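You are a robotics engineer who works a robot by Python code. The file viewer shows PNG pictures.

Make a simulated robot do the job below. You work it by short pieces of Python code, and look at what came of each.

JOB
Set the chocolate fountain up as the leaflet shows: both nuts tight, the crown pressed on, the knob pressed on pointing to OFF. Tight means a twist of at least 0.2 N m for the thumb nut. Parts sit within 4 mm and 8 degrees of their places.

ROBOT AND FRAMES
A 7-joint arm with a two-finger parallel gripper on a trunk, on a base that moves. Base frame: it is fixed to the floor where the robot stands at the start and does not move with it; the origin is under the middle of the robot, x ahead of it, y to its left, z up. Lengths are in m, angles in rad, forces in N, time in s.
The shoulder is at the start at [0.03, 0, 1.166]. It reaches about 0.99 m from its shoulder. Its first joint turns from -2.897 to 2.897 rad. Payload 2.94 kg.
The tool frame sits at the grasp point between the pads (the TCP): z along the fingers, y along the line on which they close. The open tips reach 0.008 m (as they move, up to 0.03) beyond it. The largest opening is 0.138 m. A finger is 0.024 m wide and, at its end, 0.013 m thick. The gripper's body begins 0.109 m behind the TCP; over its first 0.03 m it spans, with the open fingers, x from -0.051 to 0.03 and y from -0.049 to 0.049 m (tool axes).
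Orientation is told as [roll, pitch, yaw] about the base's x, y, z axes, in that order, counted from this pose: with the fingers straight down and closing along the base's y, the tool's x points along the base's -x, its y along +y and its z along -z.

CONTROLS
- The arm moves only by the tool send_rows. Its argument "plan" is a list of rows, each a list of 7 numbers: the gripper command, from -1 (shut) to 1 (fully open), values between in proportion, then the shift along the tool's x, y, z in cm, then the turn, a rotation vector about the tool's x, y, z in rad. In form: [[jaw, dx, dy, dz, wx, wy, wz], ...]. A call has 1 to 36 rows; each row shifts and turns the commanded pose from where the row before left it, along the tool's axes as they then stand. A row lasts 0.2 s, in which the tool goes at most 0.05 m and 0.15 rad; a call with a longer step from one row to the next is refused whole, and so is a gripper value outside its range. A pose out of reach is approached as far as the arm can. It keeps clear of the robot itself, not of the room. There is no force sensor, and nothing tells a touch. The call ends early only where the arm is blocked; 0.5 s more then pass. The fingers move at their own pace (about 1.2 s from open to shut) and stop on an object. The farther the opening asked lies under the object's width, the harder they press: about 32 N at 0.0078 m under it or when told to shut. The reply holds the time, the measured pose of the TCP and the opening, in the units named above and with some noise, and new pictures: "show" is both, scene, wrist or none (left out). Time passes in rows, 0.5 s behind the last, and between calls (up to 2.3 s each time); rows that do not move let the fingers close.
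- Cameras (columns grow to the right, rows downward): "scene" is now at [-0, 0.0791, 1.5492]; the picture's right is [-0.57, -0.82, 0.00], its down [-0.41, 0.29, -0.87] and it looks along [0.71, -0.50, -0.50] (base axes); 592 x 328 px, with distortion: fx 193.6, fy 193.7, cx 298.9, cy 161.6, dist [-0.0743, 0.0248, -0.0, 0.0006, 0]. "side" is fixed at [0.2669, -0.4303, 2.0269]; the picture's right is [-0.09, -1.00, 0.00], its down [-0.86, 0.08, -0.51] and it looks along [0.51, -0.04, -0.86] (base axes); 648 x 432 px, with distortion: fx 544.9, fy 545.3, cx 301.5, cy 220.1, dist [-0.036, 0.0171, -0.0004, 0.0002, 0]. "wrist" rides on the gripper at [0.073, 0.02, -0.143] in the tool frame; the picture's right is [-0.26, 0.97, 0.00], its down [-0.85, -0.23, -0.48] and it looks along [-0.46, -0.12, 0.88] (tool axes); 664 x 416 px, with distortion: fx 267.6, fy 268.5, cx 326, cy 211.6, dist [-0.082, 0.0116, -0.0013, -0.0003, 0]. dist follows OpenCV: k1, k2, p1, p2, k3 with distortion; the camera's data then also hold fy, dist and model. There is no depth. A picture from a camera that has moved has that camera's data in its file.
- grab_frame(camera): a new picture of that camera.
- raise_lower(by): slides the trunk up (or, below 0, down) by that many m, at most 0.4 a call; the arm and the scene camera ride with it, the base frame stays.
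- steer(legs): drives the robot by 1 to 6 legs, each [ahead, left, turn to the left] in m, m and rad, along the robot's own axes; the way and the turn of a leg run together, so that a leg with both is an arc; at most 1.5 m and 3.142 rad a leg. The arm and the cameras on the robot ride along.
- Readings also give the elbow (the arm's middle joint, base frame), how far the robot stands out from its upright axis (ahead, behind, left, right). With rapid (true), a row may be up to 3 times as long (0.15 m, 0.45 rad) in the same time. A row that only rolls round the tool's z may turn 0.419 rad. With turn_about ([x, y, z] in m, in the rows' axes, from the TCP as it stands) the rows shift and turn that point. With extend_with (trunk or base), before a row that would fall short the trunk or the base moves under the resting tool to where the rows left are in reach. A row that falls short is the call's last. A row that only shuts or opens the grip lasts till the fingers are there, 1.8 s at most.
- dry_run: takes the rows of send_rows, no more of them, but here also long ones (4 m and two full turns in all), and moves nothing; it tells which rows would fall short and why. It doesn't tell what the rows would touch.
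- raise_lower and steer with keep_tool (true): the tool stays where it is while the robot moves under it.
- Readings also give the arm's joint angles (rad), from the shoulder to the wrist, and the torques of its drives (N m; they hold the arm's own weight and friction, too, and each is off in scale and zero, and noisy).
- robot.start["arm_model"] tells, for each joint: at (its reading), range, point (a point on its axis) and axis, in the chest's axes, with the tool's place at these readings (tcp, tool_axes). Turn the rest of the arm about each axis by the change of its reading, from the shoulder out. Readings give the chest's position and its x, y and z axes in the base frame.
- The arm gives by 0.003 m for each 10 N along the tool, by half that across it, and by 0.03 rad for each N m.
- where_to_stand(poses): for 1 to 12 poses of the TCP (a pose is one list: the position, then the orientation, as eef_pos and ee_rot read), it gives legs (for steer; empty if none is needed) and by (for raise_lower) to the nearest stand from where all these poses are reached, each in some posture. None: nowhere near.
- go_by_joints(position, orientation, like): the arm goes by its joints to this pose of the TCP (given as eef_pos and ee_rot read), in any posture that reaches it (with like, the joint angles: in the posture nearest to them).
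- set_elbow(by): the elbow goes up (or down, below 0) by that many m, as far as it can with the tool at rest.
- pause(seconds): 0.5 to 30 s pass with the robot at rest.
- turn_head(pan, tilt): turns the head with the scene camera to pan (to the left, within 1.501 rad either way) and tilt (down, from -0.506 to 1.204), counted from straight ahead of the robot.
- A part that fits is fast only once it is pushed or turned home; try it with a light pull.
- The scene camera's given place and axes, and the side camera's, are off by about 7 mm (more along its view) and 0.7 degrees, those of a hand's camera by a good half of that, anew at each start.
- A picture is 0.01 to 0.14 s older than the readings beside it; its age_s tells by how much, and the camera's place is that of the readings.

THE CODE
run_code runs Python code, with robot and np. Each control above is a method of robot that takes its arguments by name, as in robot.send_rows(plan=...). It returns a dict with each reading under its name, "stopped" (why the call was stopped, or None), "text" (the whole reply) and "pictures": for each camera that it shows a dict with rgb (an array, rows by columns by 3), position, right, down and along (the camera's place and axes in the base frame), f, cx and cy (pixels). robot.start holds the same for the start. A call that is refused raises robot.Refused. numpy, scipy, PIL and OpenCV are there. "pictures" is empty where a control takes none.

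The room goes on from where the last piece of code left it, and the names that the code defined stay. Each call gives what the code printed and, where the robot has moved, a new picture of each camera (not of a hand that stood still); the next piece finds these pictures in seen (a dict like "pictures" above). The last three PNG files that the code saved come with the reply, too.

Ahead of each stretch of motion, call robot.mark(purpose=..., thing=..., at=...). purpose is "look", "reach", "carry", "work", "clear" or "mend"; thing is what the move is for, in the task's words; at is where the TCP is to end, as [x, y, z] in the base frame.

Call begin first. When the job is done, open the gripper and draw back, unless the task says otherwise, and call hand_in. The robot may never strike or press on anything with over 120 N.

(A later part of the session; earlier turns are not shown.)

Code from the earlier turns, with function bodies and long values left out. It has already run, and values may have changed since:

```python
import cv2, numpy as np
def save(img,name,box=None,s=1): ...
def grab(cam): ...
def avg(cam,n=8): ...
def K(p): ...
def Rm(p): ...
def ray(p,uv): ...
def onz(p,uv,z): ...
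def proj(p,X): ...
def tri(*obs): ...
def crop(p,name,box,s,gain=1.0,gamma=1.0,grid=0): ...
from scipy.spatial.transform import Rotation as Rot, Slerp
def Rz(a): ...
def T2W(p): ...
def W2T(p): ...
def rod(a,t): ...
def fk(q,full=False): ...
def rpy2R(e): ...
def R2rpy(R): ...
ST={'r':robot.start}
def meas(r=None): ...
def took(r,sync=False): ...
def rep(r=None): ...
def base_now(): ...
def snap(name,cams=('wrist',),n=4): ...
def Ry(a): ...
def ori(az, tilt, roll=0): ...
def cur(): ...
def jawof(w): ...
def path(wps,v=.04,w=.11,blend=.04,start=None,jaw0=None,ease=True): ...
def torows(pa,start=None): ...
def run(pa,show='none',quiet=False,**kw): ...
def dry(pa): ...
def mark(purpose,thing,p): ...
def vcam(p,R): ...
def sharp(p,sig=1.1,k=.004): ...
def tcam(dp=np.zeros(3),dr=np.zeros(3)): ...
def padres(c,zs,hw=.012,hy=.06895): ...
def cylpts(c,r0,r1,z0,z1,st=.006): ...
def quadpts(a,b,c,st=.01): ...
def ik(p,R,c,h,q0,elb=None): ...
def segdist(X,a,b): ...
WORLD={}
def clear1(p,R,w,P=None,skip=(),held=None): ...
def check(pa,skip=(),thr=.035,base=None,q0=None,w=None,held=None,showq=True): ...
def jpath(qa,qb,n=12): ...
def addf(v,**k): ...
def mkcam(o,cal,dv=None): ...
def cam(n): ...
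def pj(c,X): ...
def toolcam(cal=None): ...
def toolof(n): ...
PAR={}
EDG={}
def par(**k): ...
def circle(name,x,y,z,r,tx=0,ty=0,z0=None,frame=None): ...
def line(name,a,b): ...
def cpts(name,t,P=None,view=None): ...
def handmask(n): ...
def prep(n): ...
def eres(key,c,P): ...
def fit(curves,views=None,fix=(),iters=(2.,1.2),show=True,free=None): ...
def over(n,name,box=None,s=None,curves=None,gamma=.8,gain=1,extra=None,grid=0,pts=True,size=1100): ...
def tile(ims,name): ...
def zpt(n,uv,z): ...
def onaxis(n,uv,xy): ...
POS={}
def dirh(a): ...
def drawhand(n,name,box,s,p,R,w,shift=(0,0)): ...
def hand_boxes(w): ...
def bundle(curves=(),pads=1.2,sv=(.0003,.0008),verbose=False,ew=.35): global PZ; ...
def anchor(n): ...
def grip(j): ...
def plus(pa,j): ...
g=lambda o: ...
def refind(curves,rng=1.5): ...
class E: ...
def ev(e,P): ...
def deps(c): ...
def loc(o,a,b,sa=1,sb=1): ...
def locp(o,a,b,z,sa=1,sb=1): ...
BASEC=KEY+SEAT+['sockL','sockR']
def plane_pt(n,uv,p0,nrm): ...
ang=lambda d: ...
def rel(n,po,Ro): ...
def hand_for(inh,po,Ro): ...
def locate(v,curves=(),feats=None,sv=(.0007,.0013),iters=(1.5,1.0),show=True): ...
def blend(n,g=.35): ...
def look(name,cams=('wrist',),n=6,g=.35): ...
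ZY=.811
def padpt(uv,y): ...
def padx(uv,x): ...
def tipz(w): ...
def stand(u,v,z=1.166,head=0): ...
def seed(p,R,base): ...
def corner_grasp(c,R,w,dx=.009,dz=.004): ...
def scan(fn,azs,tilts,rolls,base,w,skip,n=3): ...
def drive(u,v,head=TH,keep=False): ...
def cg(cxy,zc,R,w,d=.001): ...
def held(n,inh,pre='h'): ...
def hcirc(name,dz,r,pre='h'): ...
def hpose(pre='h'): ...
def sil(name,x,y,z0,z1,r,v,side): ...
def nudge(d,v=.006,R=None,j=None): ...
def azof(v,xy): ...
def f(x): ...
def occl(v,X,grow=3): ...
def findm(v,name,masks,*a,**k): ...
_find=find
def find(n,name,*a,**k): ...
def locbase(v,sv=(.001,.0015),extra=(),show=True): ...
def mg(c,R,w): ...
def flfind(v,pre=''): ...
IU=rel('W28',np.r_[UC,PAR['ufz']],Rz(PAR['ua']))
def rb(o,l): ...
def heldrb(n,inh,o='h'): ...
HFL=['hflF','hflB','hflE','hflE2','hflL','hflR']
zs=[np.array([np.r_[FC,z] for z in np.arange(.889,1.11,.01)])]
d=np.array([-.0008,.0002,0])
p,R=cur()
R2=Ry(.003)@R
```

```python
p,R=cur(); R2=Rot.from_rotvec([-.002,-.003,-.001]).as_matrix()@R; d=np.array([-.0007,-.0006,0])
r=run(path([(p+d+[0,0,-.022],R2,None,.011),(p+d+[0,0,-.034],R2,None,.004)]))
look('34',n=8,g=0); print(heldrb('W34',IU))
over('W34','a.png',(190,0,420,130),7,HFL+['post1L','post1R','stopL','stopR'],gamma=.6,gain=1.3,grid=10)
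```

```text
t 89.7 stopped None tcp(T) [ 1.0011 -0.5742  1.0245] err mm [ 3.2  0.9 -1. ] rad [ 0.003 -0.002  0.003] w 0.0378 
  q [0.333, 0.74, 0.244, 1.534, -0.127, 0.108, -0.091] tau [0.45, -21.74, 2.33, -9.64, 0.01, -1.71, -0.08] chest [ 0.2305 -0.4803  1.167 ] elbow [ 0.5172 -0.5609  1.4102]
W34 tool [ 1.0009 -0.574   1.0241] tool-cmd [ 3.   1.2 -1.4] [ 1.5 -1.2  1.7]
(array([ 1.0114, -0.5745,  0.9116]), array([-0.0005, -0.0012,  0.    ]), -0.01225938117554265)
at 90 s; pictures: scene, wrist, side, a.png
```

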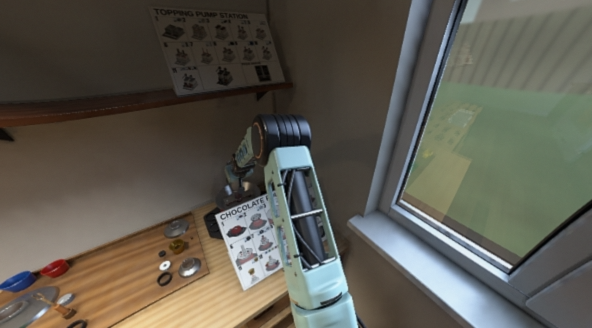

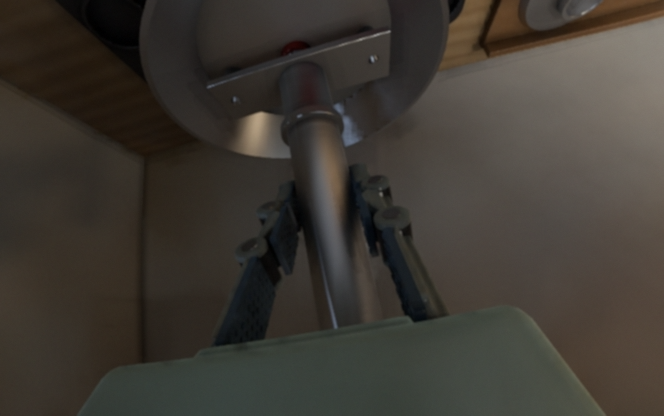

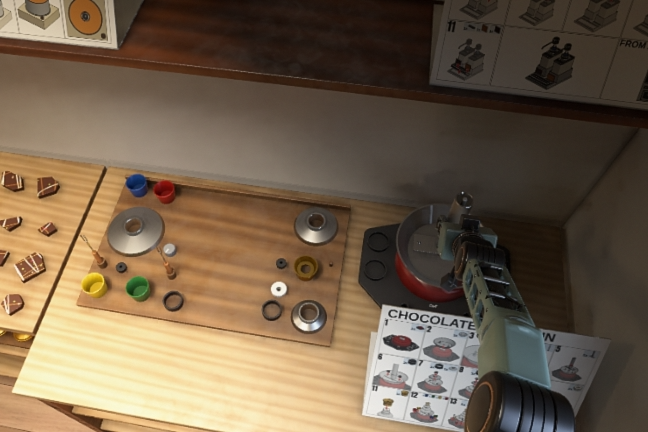

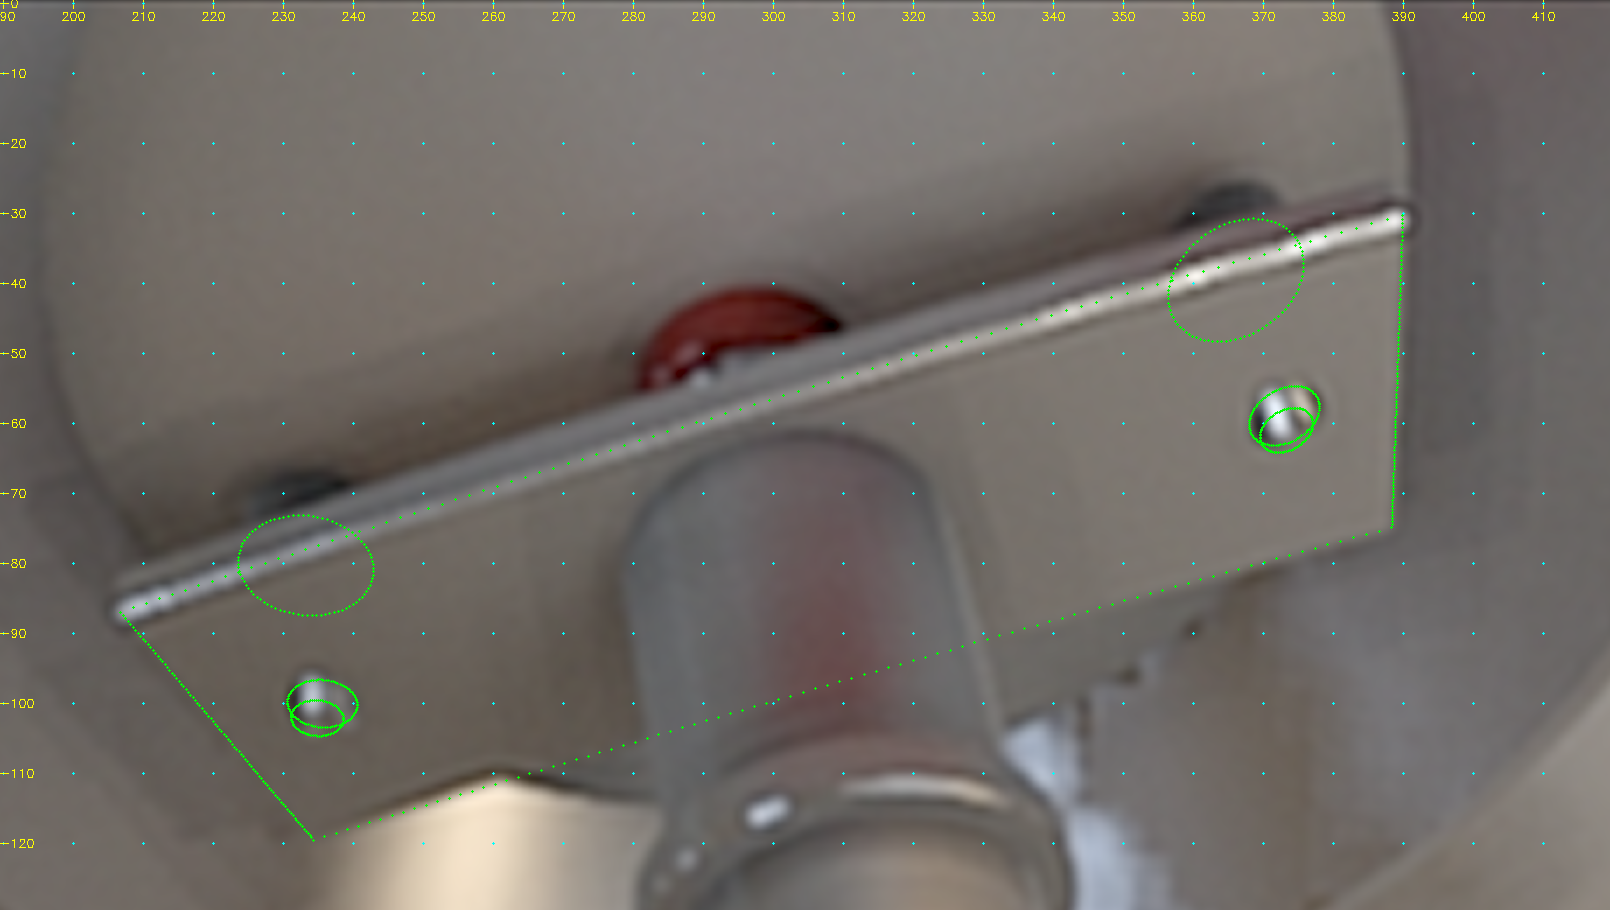

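```python
p,R=cur()
r=run(path([(p+[-.0004,-.0003,-.017],R,None,.005)]))
look('35',n=8,g=0); print(heldrb('W35',IU))
over('W35','a.png',(190,0,420,130),7,HFL+['post1L','post1R','stopL','stopR'],gamma=.6,gain=1.3,grid=10)
```

```text
t 91.0 stopped None tcp(T) [ 0.9997 -0.5758  1.0097] err mm [ 2.2 -0.3  1.2] rad [ 0.004 -0.007  0.001] w 0.0378 
  q [0.337, 0.763, 0.244, 1.543, -0.129, 0.075, -0.094] tau [-0.64, -17.78, 2.5, -6.66, 0.05, -0.94, -0.08] chest [ 0.2299 -0.4803  1.1671] elbow [ 0.5215 -0.5634  1.4037]
W35 tool [ 1.0001 -0.5759  1.0115] tool-cmd [ 2.6 -0.5  3. ] [ 3.1 -4.9  1.1]
(array([ 1.011 , -0.5762,  0.899 ]), array([ 0.0011, -0.0049,  0.    ]), -0.012955379948977603)
at 91 s; pictures: scene, wrist, side, a.png
```

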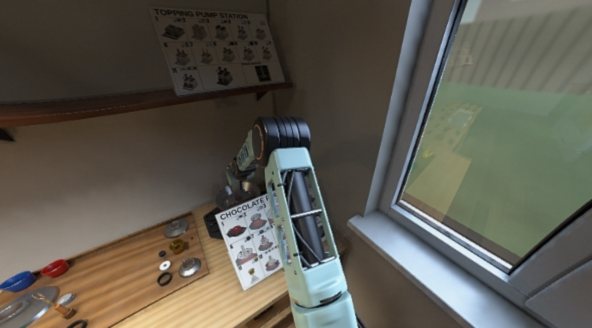

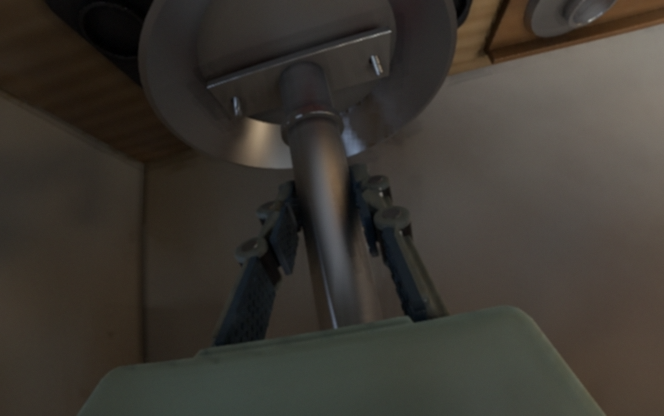

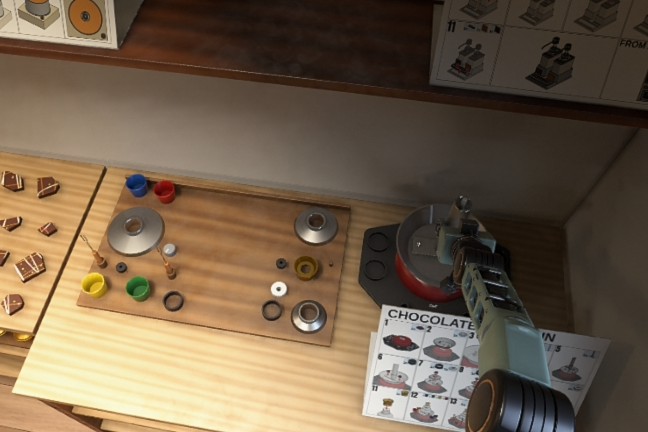

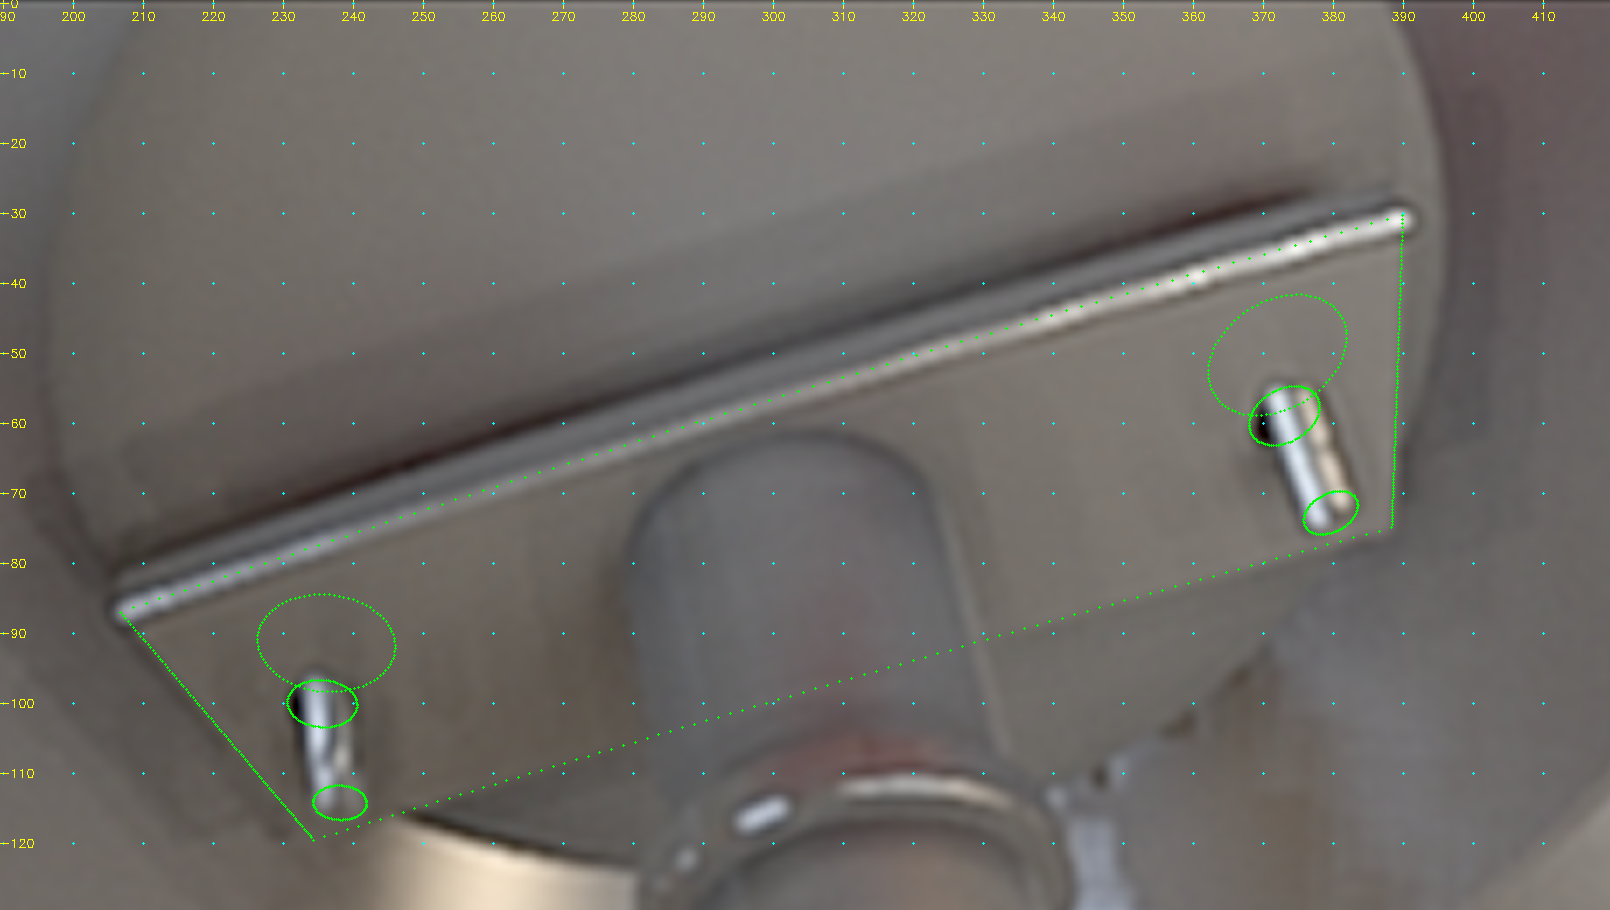

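```python
tc=toolcam()
for nm,uv in [('k1 in',(465,178)),('k1 out',(500,174)),('k1 front',(486,166.3)),('k1 back',(481,186)),('k1 c',(482.7,171.5)),('k2 in',(515,213)),('k2 out',(566,217)),('k2 front',(540,201.3)),('k2 back',(545,231)),('k2 c',(541,211)),('tip out',(451,154.3)),('tip out2',(466,170)),('mid out',(498,189)),('mid out2',(520,205))]:
    print(nm,[(padx(uv,x)[1:]*1e3-[69,8]).round(1) for x in (.012,.015)])
for nm,uv in [('k1 c',(178.5,243)),('k2 c',(134,296.5)),('k1 out',(164,252)),('k2 out',(116,309))]:
    print(nm,[(padx(uv,x)[1:]*[-1e3,1e3]-[69,8]).round(1) for x in (.012,.015,.018)])
par(nx=.9518,ny=-.1975,nz=.827,nr=(.012,.002),nbz=(.812,.001),nh=(.0025,.001))
circle('ntop','nx','ny','nz','nr'); circle('nbot','nx','ny','nbz','nr'); circle('nhole','nx','ny','nz','nh')
NV=['W5','W8','W13','W17','W21','W22','W27','W28']
for v in NV:
    a=azof(v,POS['nut2']); find(v,'ntop',1.5,arc=(a+.27,a+.73),thr=3,pol=1); find(v,'nbot',1.5,arc=(a-.2,a+.2),thr=3,pol=1)
    if v not in('W27','W28'): find(v,'nhole',1,thr=2,pol=1)
fit(['ntop','nbot','nhole'])
tile([over(v,None,curves=['ntop','nbot','nhole'],size=400,gamma=.6,gain=1.3) for v in ['W8','W21','W22','W28']],'a.png')
```

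```text
k1 in [array([  4.2, -37.9]), array([  1.7, -43.7])]
k1 out [array([ 19. , -42.2]), array([ 15.7, -47.8])]
k1 front [array([ 18.3, -30.8]), array([ 15. , -36.9])]
k1 back [array([  6.4, -49.1]), array([  3.8, -54.3])]
k1 c [array([ 14.1, -35.5]), array([ 11.1, -41.5])]
k2 in [array([  6.5, -74.2]), array([  3.9, -78.3])]
k2 out [array([ 19. , -83.1]), array([ 15.7, -86.7])]
k2 front [array([ 18.4, -70.7]), array([ 15.1, -75. ])]
k2 back [array([  8.6, -87.4]), array([  5.8, -90.8])]
k2 c [array([ 14.7, -76.7]), array([ 11.6, -80.6])]
tip out [array([11.3, -4.1]), array([  8.4, -11.5])]
tip out2 [array([  8.6, -29.5]), array([  5.8, -35.8])]
mid out [array([ 10.9, -55. ]), array([  8. , -59.9])]
mid out2 [array([ 11. , -70.1]), array([  8.1, -74.3])]
k1 c [array([ 14.8, -34.4]), array([  9.7, -40.4]), array([  4.6, -46.3])]
k2 c [array([ 15.6, -75.7]), array([ 10.5, -79.6]), array([  5.3, -83.6])]
k1 out [array([ 20.6, -41.1]), array([ 15.2, -46.7]), array([  9.8, -52.4])]
k2 out [array([ 20.7, -82. ]), array([ 15.3, -85.6]), array([  9.9, -89.3])]
nbz 815.2(0.3)  nh 2.8(0.1)  nr 12.2(0.1)  nx 952.3(0.1)  ny -197.6(0.1)  nz 827.1(0.2)
    W5/ntop:14,0.11 W5/nbot:12,0.17 W5/nhole:8,0.15 W8/ntop:13,0.25 W8/nbot:14,0.17 W8/nhole:8,0.08 W13/ntop:16,0.32 W13/nbot:14,0.27 W13/nhole:8,0.18 W17/ntop:17,0.10 W17/nbot:15,0.30 W17/nhole:8,0.24 W21/ntop:19,0.18 W21/nbot:16,0.25 W21/nhole:9,0.18 W22/ntop:22,0.14 W22/nbot:19,0.21 W22/nhole:11,0.19 W27/ntop:12,0.29 W27/nbot:10,0.61 W28/ntop:14,0.16 W28/nbot:9,0.23
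at 91 s; pictures: a.png
```

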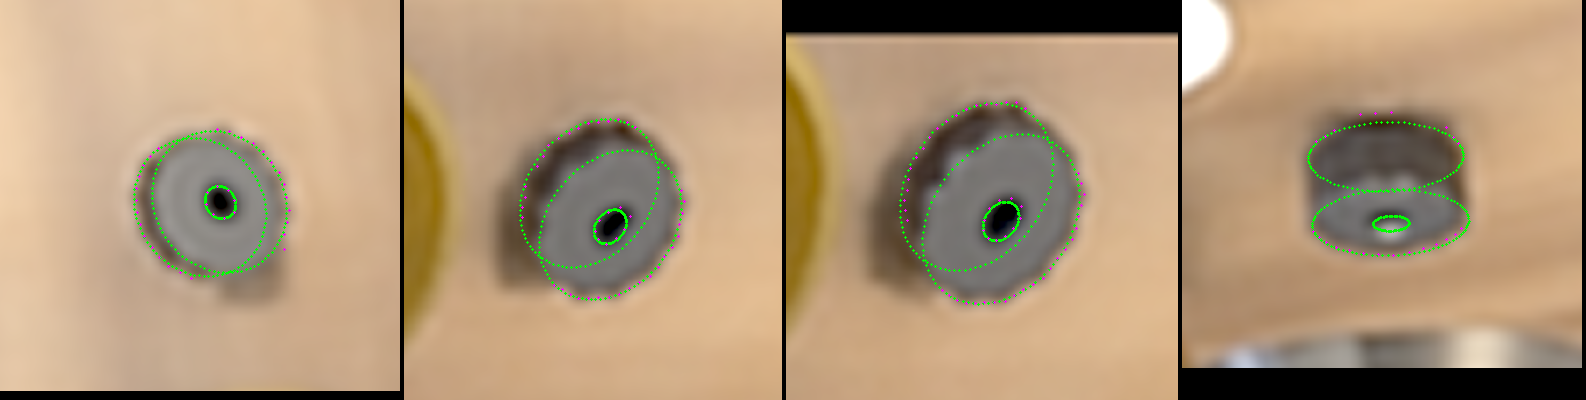

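```python
def hand_boxes(w):
    t=tipz(w); B=[]
    for s in (1,-1):
        ys=lambda a,b:(min(s*a,s*b),max(s*a,s*b))
        B.append(('tip',(-.012,.012),ys(w/2,w/2+.013),(t-.075,t)))
        B.append(('k1',(-.015,.015),ys(w/2+.003,w/2+.0185),(t-.047,t-.033)))
        B.append(('k2',(-.015,.015),ys(w/2+.002,w/2+.019),(t-.088,t-.071)))
        for k in np.linspace(0,1,4):
            y=(w/2+.0105)*(1-k)+.031*k; z=(t-.08)*(1-k)-.112*k
            B.append(('link',(-.014,.014),ys(y-.009,y+.009),(z-.01,z+.01)))
    B.append(('body',(-.034,.032),(-.05,.05),(-.175,-.109)))
    B.append(('body',(-.052,.032),(-.03,.03),(-.175,-.109)))
    B.append(('cam',(.03,.093),(.001,.039),(-.17,-.131)))
    return B
ZF=.898; TC=np.array([1.0108,-.5756])
WORLD['tube']=np.vstack([cylpts(TC,.019,.019,ZF,1.098,.003),cylpts(TC,.0228,.0228,ZF+.044,ZF+.051,.002)])
WORLD['flange']=quadpts(np.r_[TC,ZF]+[-.022,-.071,0],np.r_[TC,ZF]+[.022,-.071,0],np.r_[TC,ZF]+[-.022,.071,0],.004)
WORLD['auger']=cylpts(TC,.005,.005,1.09,1.11)
WORLD['right']=quadpts((-.2,-.905,.8),(1.2,-.915,.8),(-.2,-.905,1.7),.025)
STL=locp('st',0,'stb',0,1,1)[:2]; STR=locp('st',0,'stb',0,1,-1)[:2]; print(STL,STR)
def nutscan(S,azs,t,d,base,w=.031):
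    for a in azs:
        R=ori(a,t,0); p=cg(S,ZF+.002,R,.024,d); q,e,P=seed(p,R,base); cl=clear1(p,R,w,P,('flange','studs','sealF')); ks=sorted(cl,key=lambda x:cl[x][0])[:3]
        print('  az',a,'--' if e>1e-3 else 'r%.3f'%np.linalg.norm(P[5]-P[1]),' '.join('%.1f:%s/%s'%(cl[k][0]*1e3,k,cl[k][1]) for k in ks),q.round(1))
for t in (35,41):
    print('L',t); nutscan(STL,(30,20,10,0,-15,-30,-45,-60,-70,-80),t,.005,stand(.23,-.48))
print('R'); nutscan(STR,(-25,-15,0,20,40,55,65),40,.005,stand(.24,-.58))
```

```text
[ 1.0112 -0.5169] [ 1.0096 -0.6329]
L 35
  az 30 r0.618 -3.3:tube/link 9.4:bowl/tip 28.1:auger/body [ 0.5  1.   0.5  1.2 -0.   0.5 -0.8]
  az 20 r0.601 -1.7:tube/k1 8.0:bowl/tip 36.1:base/tip [ 0.4  1.   0.4  1.3 -0.   0.4 -0.6]
  az 10 r0.589 1.0:tube/k1 6.6:bowl/tip 36.7:base/tip [ 0.3  0.9  0.3  1.4 -0.   0.3 -0.3]
  az 0 r0.584 2.1:tube/k1 5.8:bowl/tip 36.9:base/tip [ 0.1  0.9  0.1  1.4 -0.   0.2 -0.1]
  az -15 r0.589 5.3:tube/k1 6.2:bowl/tip 36.5:base/tip [-0.2  0.9 -0.2  1.4  0.   0.3  0.3]
  az -30 r0.608 6.5:bowl/tip 7.6:tube/tip 35.3:base/tip [-0.4  1.  -0.5  1.3  0.   0.4  0.7]
  az -45 r0.638 8.5:bowl/tip 10.6:tube/tip 34.3:base/tip [-0.4  1.1 -0.6  1.1  0.1  0.6  1. ]
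  az -60 r0.676 11.1:bowl/tip 16.9:tube/tip 33.8:base/tip [-0.4  1.3 -0.7  0.8  0.1  0.9  1.2]
  az -70 r0.704 13.4:bowl/tip 21.2:tube/tip 33.7:base/tip [-0.3  1.4 -0.7  0.5  0.1  1.2  1.4]
  az -80 -- 16.5:bowl/tip 24.3:tube/tip 33.9:base/tip [-0.2  1.6 -0.7  0.1  0.1  1.5  1.6]
L 41
  az 30 r0.599 -4.2:tube/k1 9.5:bowl/tip 35.6:base/tip [ 0.6  1.1  0.7  1.3 -0.1  0.3 -0.9]
  az 20 r0.579 -1.7:tube/k1 8.0:bowl/tip 33.4:leaflet/wrist [ 0.5  1.   0.5  1.4 -0.1  0.2 -0.6]
  az 10 r0.566 1.0:tube/k1 6.6:bowl/tip 26.9:leaflet/wrist [ 0.3  0.9  0.3  1.5 -0.   0.1 -0.4]
  az 0 r0.560 2.7:tube/k1 5.8:bowl/tip 24.5:leaflet/wrist [ 0.1  0.9  0.1  1.5 -0.   0.  -0.1]
  az -15 r0.565 6.3:bowl/tip 8.1:tube/k1 28.6:leaflet/wrist [-0.2  0.9 -0.3  1.5  0.   0.1  0.4]
  az -30 r0.587 6.5:bowl/tip 8.6:tube/tip 35.3:base/tip [-0.5  1.  -0.6  1.4  0.1  0.3  0.7]
  az -45 r0.623 8.5:bowl/tip 11.9:tube/tip 34.4:base/tip [-0.6  1.2 -0.7  1.2  0.1  0.5  1.1]
  az -60 r0.668 10.3:bowl/k1 18.4:tube/tip 33.8:base/tip [-0.5  1.3 -0.8  0.9  0.1  0.9  1.3]
  az -70 r0.701 11.4:bowl/k1 22.7:tube/tip 33.7:base/tip [-0.4  1.4 -0.8  0.6  0.1  1.2  1.5]
  az -80 -- 13.3:bowl/k1 25.8:tube/tip 33.9:base/tip [-0.3  1.6 -0.8  0.2  0.1  1.5  1.6]
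R
  az -25 r0.569 -4.2:tube/k1 10.2:bowl/tip 35.2:base/tip [-0.4  1.  -0.5  1.5  0.   0.2  0.6]
  az -15 r0.557 -1.2:tube/k1 9.1:bowl/tip 33.5:leaflet/wrist [-0.2  0.9 -0.3  1.5  0.   0.1  0.3]
  az 0 r0.553 1.4:tube/k1 7.6:bowl/tip 29.4:leaflet/wrist [ 0.2  0.9  0.1  1.6 -0.   0.  -0.1]
  az 20 r0.574 7.1:tube/tip 8.0:bowl/tip 36.3:base/tip [ 0.6  1.   0.5  1.5 -0.1  0.2 -0.7]
  az 40 r0.620 9.3:tube/tip 10.2:bowl/tip 35.2:base/tip [ 0.7  1.1  0.7  1.2 -0.1  0.5 -1.1]
  az 55 r0.665 12.1:bowl/k1 15.2:tube/tip 34.3:base/tip [ 0.6  1.3  0.8  0.9 -0.1  0.9 -1.3]
  az 65 r0.697 13.0:bowl/k1 19.9:tube/tip 33.9:base/tip [ 0.5  1.4  0.8  0.6 -0.1  1.2 -1.5]
at 91 s; pictures: none, as the robot has not moved
```

```python
NC=np.array([PAR['nx'],PAR['ny']])
par(crx=.942,cry=-.261,crz=.848,crr=.0285)
for v in ['W8','W21','W22','W13','W5']:
    a=azof(v,POS['crown']); find(v,'crrim',2.5,thr=3,arc=(a+.2,a+.8) if v!='W8' else (0,1))
fit(['crrim'])
POS['crown']=np.array([PAR['crx'],PAR['cry'],PAR['crz']])
WORLD['crown']=np.vstack([cylpts(POS['crown'],.0235,.0235,ZY,.832,.003),cylpts(POS['crown'],.0235,PAR['crr'],.832,PAR['crz'],.003)])
scan(lambda R:cg(NC,.8145,R,.024,.005),(-30,-20,-10,0,10),(38,),(0,),base_now(),.034,('nut2','tray','table'))
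tile([over(v,None,curves=['crrim'],size=400) for v in ['W8','W21','W13','W28']],'a.png')
```

```text
crr 26.8(0.1)  crx 942.2(0.1)  cry -259.8(0.1)  crz 847.0(0.3)
    W8/crrim:76,0.11 W21/crrim:52,0.13 W22/crrim:63,0.12 W13/crrim:41,0.26 W5/crrim:39,0.21
roll 0 tilt 38 az -30 r0.662 6:crown/tip 16:white/k1 54:ring2/k2 [-0.9  1.4 -0.8  1.   0.2  0.7  1.2]
roll 0 tilt 38 az -20 r0.635 7:crown/tip 20:white/k1 57:ring2/k2 [-0.9  1.3 -0.7  1.1  0.1  0.5  1.1]
roll 0 tilt 38 az -10 r0.612 4:crown/k1 23:white/k1 61:ring2/k2 [-0.9  1.2 -0.6  1.3  0.1  0.3  0.8]
roll 0 tilt 38 az 0 r0.594 0:crown/k1 27:white/k1 63:t2/tip [-0.8  1.1 -0.5  1.4  0.1  0.1  0.6]
roll 0 tilt 38 az 10 r0.582 -2:crown/k1 27:white/k1 59:t2/tip [-0.6  1.1 -0.3  1.4  0.1  0.   0.3]
at 91 s; pictures: a.png
```

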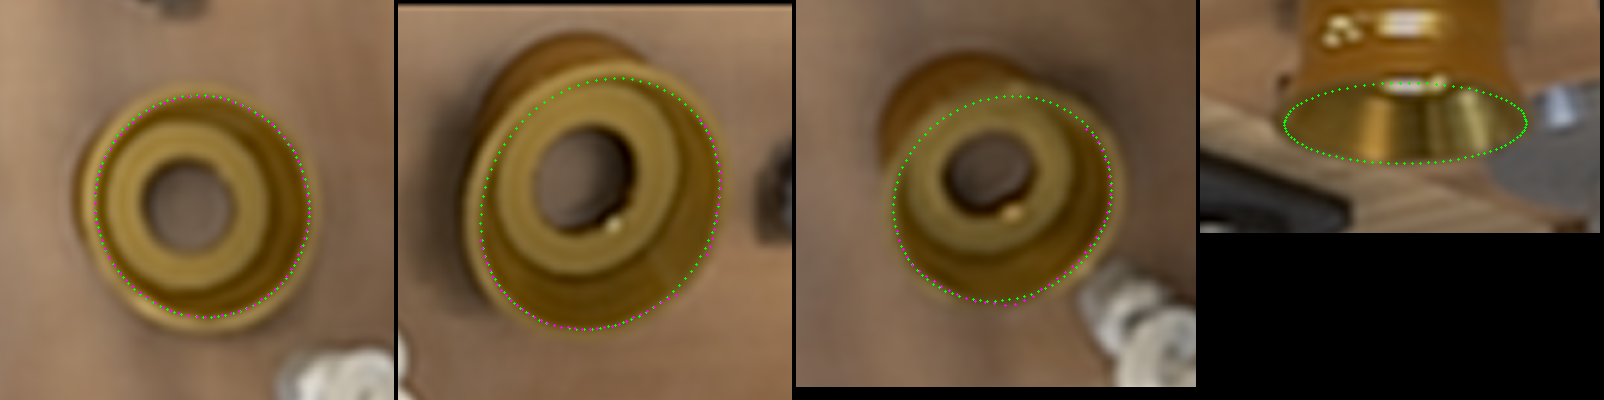

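```python
WORLD['crown']=np.vstack([cylpts(POS['crown'],.0238,.0238,ZY,.832,.003),cylpts(POS['crown'],.0238,.030,.832,.848,.003)])
blend('W34',.5); ST['p']=ST['p']+T2W([-.0004,-.0003,-.017])
p,R=cur(); j=jawof(.058); q0=p+[0,0,.002]
pa0=[(q0,R,j),(q0,R,j),(q0,R,j)]
RN=ori(-28,38,0); GN=cg(NC,.8145,RN,.024,.005); preN=GN+[-.008,.004,.045]
pa=path([(q0+[-.005,0,.05],R,j,.025),(q0+[-.06,0,.12],ori(-3,40,0),j),((.90,-.42,1.13),ori(-15,38,0),jawof(.04)),((.92,-.21,1.0),RN,jawof(.031)),(preN,RN,None)],start=(q0,R),jaw0=j); check(pa,thr=.04); print(dry(pa0+pa))
check(path([(GN,RN,None)],start=(preN,RN),jaw0=jawof(.031)),thr=.03)
mark('clear','tube',q0+[-.06,0,.12]); 
r=run(pa0+pa[:6],quiet=True) if False else None
mark('reach','thumb nut',GN)
r=run(pa0+pa)
look('36',('wrist','side'),n=8)
over('W36','a.png',(200,60,440,260),6,['ntop','nbot','nhole','crrim','wtop'],gamma=.7,grid=10)
par(vx=TC[0],vy=TC[1]); circle('vtop','vx','vy',1.098,.019)
over('S36','b.png',(400,170,500,290),9,['vtop','a2top','Bfloor','stopL','stopR'],gamma=.6,gain=1.3)
```

```text
rows 20 ik err 0.0002 reach 0.646 q [-0.8   1.17 -0.37  1.07 -0.43  0.7   1.48] {'tube': (9, 'tip', 0), 'crown': (19, 'tip', 19), 'auger': (30, 'tip', 3), 'nut2': (33, 'tip', 19), 'leaflet': (36, 'cam', 0)}
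every row is in reach
rows 3 ik err 0.0001 reach 0.656 q [-1.02  1.46 -0.98  1.    0.52  0.69  1.02] {'tray': (3, 'tip', 2), 'nut2': (3, 'tip', 2), 'crown': (4, 'tip', 1), 'table': (15, 'tip', 2), 'white': (17, 'k1', 2)}
t 96.1 stopped None tcp(T) [ 0.9312 -0.1878  0.8904] err mm [-1.1 -0.7  0.4] rad [ 0.    -0.001 -0.003] w 0.0313 
  q [-0.789, 1.168, -0.342, 1.068, -0.459, 0.709, 1.501] tau [0.59, -23.24, -2.82, -7.14, -0.74, -0.17, -0.11] chest [ 0.23   -0.4804  1.1671] elbow [ 0.513  -0.2449  1.2811]
W36 tool [ 0.9318 -0.188   0.8892] tool-cmd [-0.5 -0.8 -0.8] [ 0.   0.7 -2.3]
at 96 s; pictures: scene, wrist, side, a.png, b.png
```

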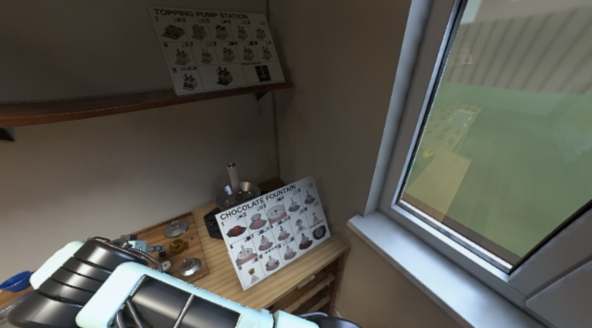

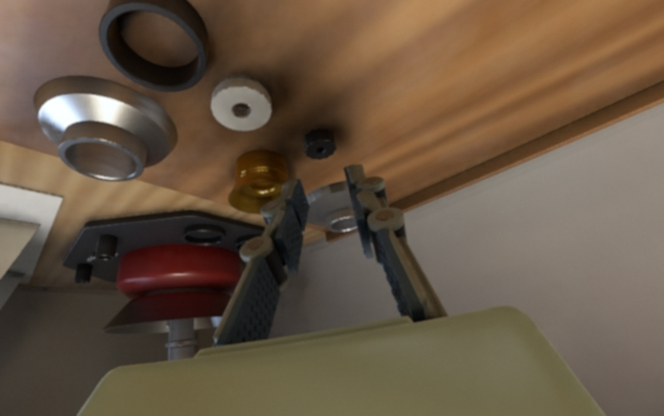

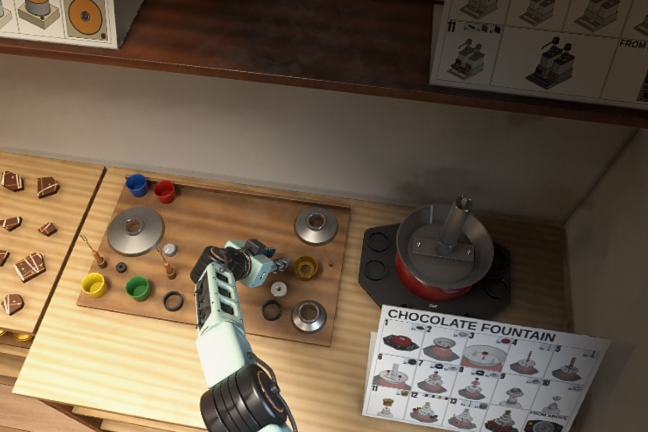

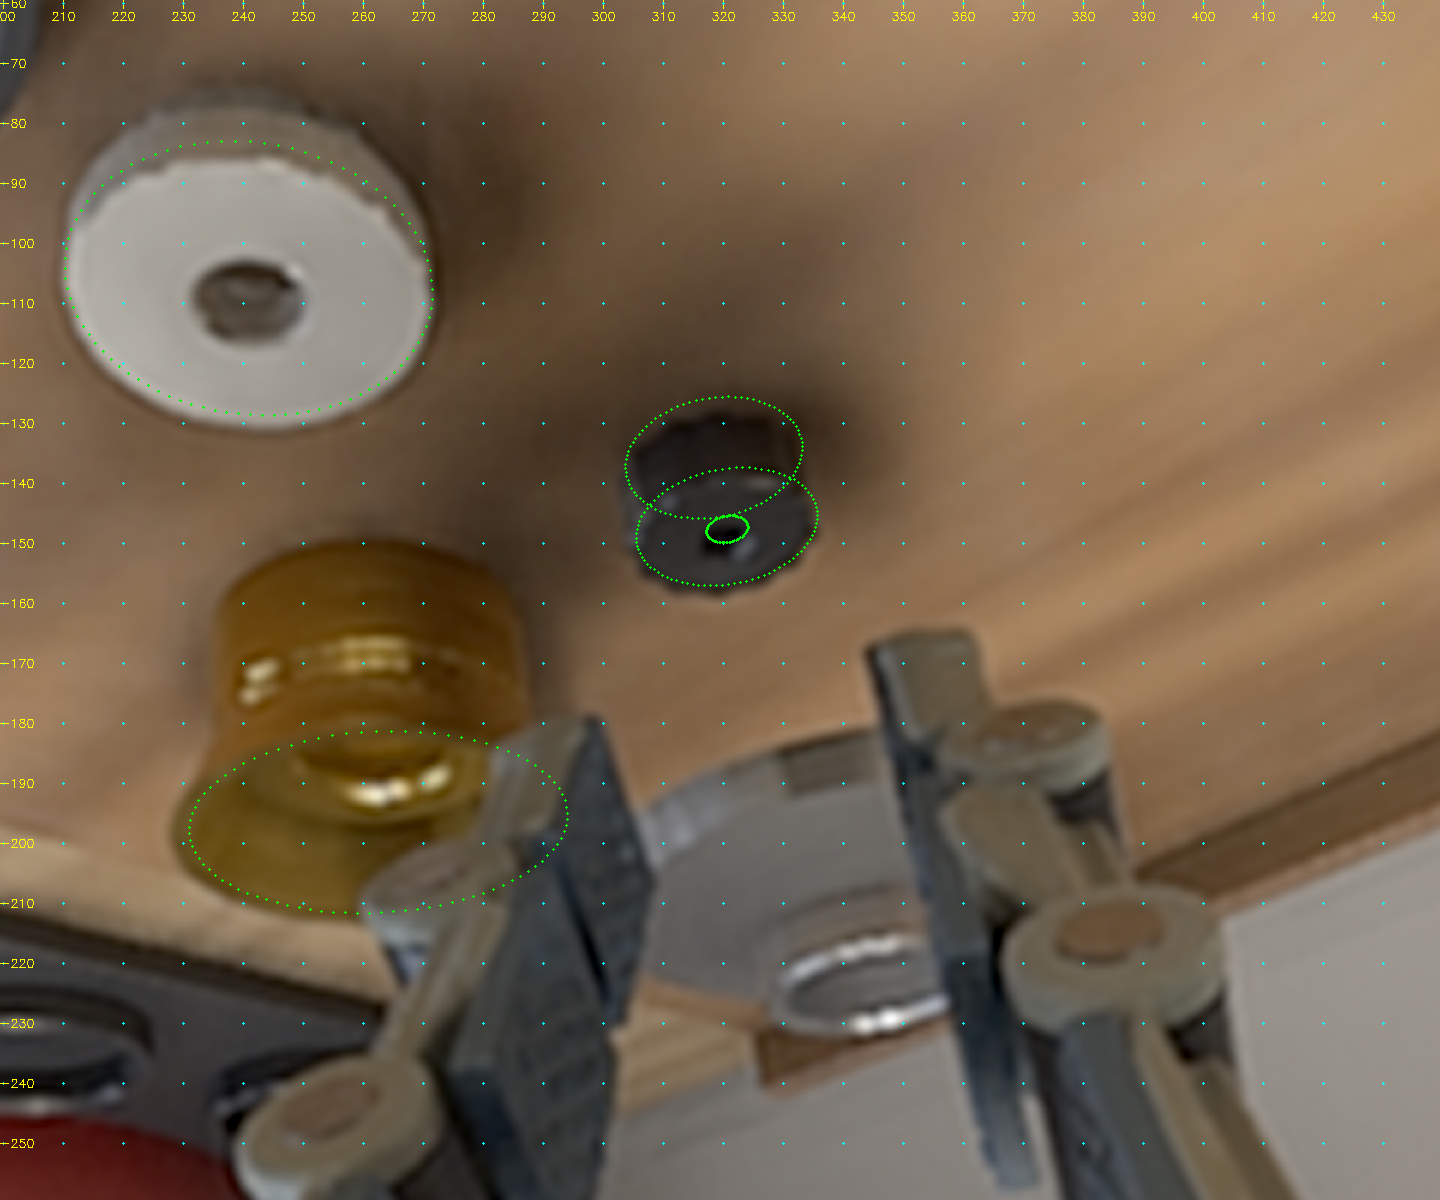

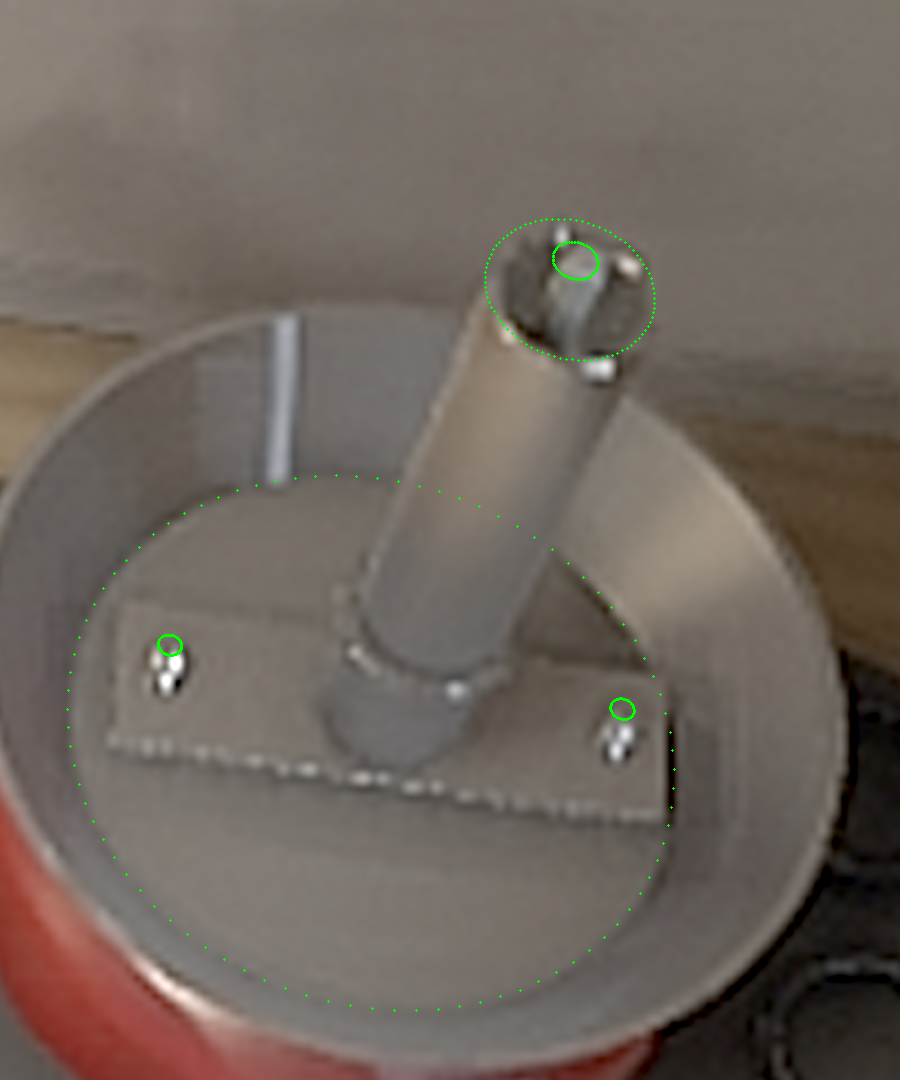

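```python
import inspect
print({k:(v['kw'],len(v['d'])) for k,v in EDG.items() if k[0] in('W36','W35')})
over('W36','a.png',box=(200,100,460,360),curves=['wtop','t3in','r2in','ntop','nbot','nhole','crrim'])
```

```text
{}
at 96 s; pictures: a.png
```

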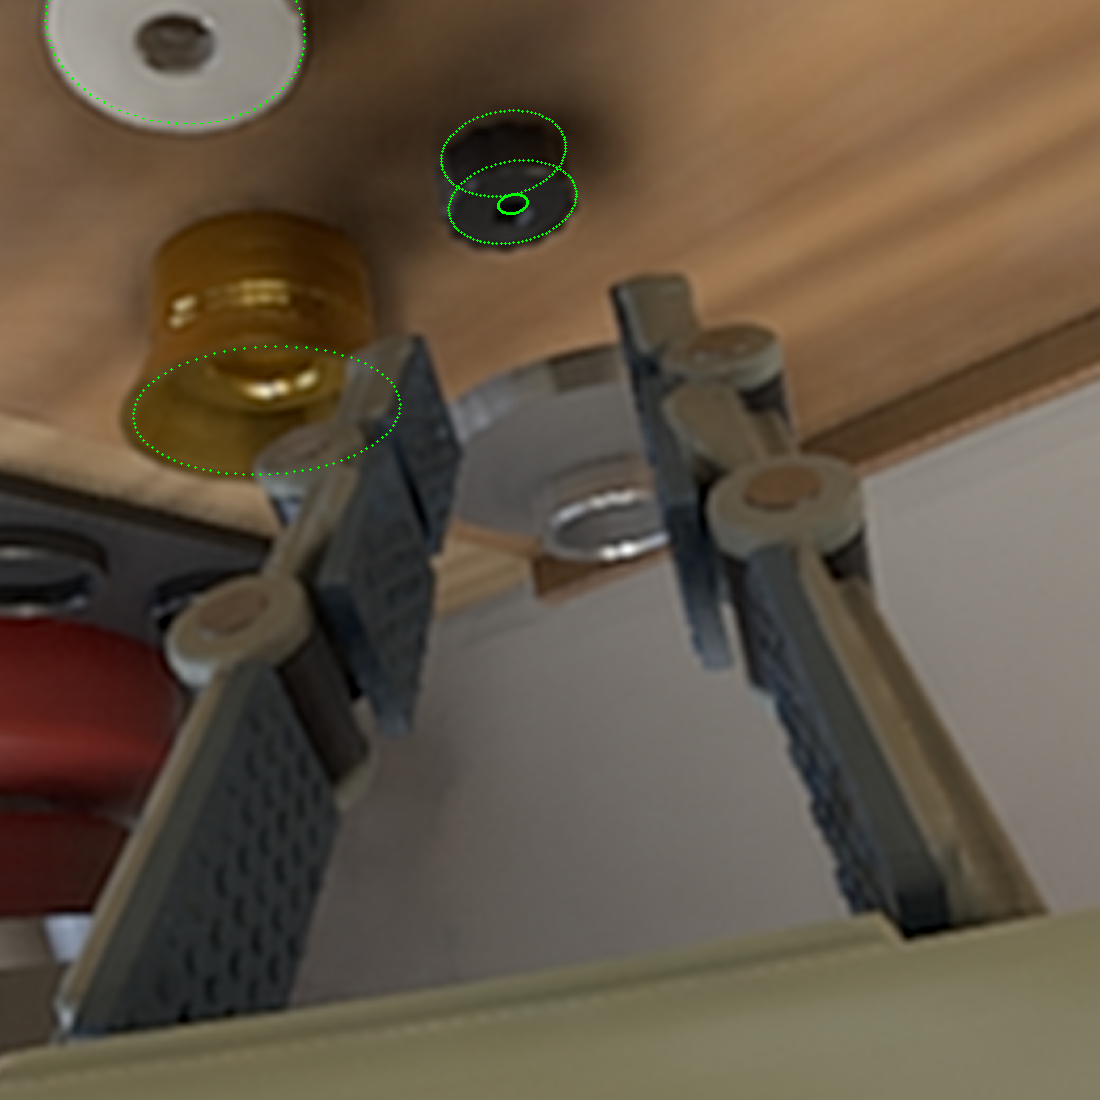

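```python
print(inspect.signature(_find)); print({k:v['kw'] for k,v in EDG.items() if k[1] in('wtop','t3in','r2in','ntop','nhole','crrim')})
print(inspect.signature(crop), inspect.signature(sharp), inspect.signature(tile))
over('W36','b.png',box=(0,0,664,416),s=2,curves=['wtop','t3in','r2in','ntop','nbot','nhole','crrim']+BASEC)
```

```text
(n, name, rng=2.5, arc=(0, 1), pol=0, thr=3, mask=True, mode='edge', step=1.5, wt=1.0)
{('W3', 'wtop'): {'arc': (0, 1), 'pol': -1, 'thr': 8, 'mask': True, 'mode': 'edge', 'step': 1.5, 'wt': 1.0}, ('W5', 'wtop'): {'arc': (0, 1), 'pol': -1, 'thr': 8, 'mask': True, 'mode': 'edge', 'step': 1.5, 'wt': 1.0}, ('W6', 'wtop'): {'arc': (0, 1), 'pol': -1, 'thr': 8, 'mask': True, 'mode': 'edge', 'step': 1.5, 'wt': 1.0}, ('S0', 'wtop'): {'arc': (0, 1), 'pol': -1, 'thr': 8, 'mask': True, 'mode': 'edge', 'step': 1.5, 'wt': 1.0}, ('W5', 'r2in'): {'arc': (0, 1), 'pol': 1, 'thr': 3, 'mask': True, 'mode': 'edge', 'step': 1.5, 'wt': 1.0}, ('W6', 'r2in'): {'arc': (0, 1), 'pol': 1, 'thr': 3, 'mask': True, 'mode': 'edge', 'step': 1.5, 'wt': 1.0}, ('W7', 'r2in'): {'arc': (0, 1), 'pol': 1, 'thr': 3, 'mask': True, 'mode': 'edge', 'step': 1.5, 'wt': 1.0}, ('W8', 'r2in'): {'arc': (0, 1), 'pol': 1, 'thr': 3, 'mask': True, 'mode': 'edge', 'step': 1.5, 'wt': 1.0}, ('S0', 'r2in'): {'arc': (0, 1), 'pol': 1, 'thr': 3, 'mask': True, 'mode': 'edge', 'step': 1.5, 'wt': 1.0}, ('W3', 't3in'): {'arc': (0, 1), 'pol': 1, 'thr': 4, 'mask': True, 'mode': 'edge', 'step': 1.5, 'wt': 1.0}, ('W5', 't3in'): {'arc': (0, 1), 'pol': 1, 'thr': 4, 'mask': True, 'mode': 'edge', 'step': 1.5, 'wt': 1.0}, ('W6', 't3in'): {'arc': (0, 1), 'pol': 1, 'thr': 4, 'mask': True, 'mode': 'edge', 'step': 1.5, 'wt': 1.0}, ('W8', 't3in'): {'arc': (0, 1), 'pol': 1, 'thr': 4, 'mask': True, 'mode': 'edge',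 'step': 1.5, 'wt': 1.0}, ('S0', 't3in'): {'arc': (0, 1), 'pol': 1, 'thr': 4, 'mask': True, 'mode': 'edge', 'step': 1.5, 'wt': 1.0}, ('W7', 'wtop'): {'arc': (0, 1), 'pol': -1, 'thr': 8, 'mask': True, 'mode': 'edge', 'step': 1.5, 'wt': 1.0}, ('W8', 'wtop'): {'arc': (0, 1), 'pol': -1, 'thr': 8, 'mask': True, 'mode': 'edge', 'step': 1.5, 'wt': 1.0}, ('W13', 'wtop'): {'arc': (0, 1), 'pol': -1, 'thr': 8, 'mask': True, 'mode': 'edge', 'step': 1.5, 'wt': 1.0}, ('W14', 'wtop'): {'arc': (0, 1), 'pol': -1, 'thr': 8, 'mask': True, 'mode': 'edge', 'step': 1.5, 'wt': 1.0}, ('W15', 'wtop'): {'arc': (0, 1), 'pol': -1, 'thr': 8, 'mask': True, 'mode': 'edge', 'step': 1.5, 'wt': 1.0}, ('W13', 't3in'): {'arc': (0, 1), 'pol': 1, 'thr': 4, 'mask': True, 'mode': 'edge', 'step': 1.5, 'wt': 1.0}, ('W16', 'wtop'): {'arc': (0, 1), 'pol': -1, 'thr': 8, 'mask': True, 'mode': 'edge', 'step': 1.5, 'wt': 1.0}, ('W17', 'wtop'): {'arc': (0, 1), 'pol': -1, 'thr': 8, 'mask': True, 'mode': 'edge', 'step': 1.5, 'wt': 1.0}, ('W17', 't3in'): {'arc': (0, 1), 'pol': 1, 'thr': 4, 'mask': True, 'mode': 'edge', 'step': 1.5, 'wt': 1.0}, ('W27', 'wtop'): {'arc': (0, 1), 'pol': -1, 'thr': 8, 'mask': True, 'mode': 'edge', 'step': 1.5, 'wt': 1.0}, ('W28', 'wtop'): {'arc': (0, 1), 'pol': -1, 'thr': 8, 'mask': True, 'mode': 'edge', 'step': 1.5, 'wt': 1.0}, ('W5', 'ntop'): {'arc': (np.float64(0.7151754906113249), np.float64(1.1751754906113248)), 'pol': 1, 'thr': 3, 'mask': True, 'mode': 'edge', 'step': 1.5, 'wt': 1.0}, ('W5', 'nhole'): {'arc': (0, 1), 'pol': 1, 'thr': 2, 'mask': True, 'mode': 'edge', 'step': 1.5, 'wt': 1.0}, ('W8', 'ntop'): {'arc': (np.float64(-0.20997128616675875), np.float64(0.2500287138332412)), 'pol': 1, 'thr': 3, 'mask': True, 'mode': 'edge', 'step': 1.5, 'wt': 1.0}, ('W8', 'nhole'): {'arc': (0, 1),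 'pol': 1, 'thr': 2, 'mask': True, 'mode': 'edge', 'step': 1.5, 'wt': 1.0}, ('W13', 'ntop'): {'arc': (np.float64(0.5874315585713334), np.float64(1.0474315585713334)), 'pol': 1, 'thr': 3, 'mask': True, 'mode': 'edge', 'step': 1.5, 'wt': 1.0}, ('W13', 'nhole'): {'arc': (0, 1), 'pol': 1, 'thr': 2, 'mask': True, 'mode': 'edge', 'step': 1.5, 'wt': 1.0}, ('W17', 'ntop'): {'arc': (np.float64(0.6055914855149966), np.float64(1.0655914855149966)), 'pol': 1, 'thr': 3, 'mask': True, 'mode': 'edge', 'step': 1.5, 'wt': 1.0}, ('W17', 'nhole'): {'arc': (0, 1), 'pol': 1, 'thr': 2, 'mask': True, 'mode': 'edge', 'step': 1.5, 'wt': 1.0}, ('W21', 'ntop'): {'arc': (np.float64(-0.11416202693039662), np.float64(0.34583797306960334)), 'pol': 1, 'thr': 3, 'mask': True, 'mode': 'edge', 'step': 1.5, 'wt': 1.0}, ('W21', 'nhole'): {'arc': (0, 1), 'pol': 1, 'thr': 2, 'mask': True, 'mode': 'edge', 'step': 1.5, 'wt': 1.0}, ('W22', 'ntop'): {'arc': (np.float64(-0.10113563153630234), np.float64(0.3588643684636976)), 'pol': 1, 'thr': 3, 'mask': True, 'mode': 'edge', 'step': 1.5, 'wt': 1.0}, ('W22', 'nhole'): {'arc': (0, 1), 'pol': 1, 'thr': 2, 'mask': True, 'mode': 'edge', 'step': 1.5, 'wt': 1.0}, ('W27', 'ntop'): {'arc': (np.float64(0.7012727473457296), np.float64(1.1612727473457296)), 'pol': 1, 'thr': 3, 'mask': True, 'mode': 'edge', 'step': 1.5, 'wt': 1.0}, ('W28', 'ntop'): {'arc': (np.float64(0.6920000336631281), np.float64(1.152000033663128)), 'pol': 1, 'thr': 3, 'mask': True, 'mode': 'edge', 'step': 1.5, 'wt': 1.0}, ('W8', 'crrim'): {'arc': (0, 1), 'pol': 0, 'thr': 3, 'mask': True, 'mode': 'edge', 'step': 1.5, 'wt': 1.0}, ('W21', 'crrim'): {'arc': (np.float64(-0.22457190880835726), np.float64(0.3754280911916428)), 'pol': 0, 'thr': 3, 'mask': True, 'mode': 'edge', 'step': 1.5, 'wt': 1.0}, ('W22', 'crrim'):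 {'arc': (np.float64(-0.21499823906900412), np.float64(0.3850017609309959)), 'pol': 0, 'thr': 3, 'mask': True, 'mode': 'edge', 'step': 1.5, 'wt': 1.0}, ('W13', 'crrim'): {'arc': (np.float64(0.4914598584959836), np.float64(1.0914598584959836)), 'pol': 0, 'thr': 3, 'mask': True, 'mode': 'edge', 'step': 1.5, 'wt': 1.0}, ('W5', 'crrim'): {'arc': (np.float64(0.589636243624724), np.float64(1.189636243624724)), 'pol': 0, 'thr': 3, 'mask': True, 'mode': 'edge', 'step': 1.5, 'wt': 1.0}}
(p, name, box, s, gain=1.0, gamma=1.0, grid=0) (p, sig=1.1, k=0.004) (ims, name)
at 96 s; pictures: b.png
```

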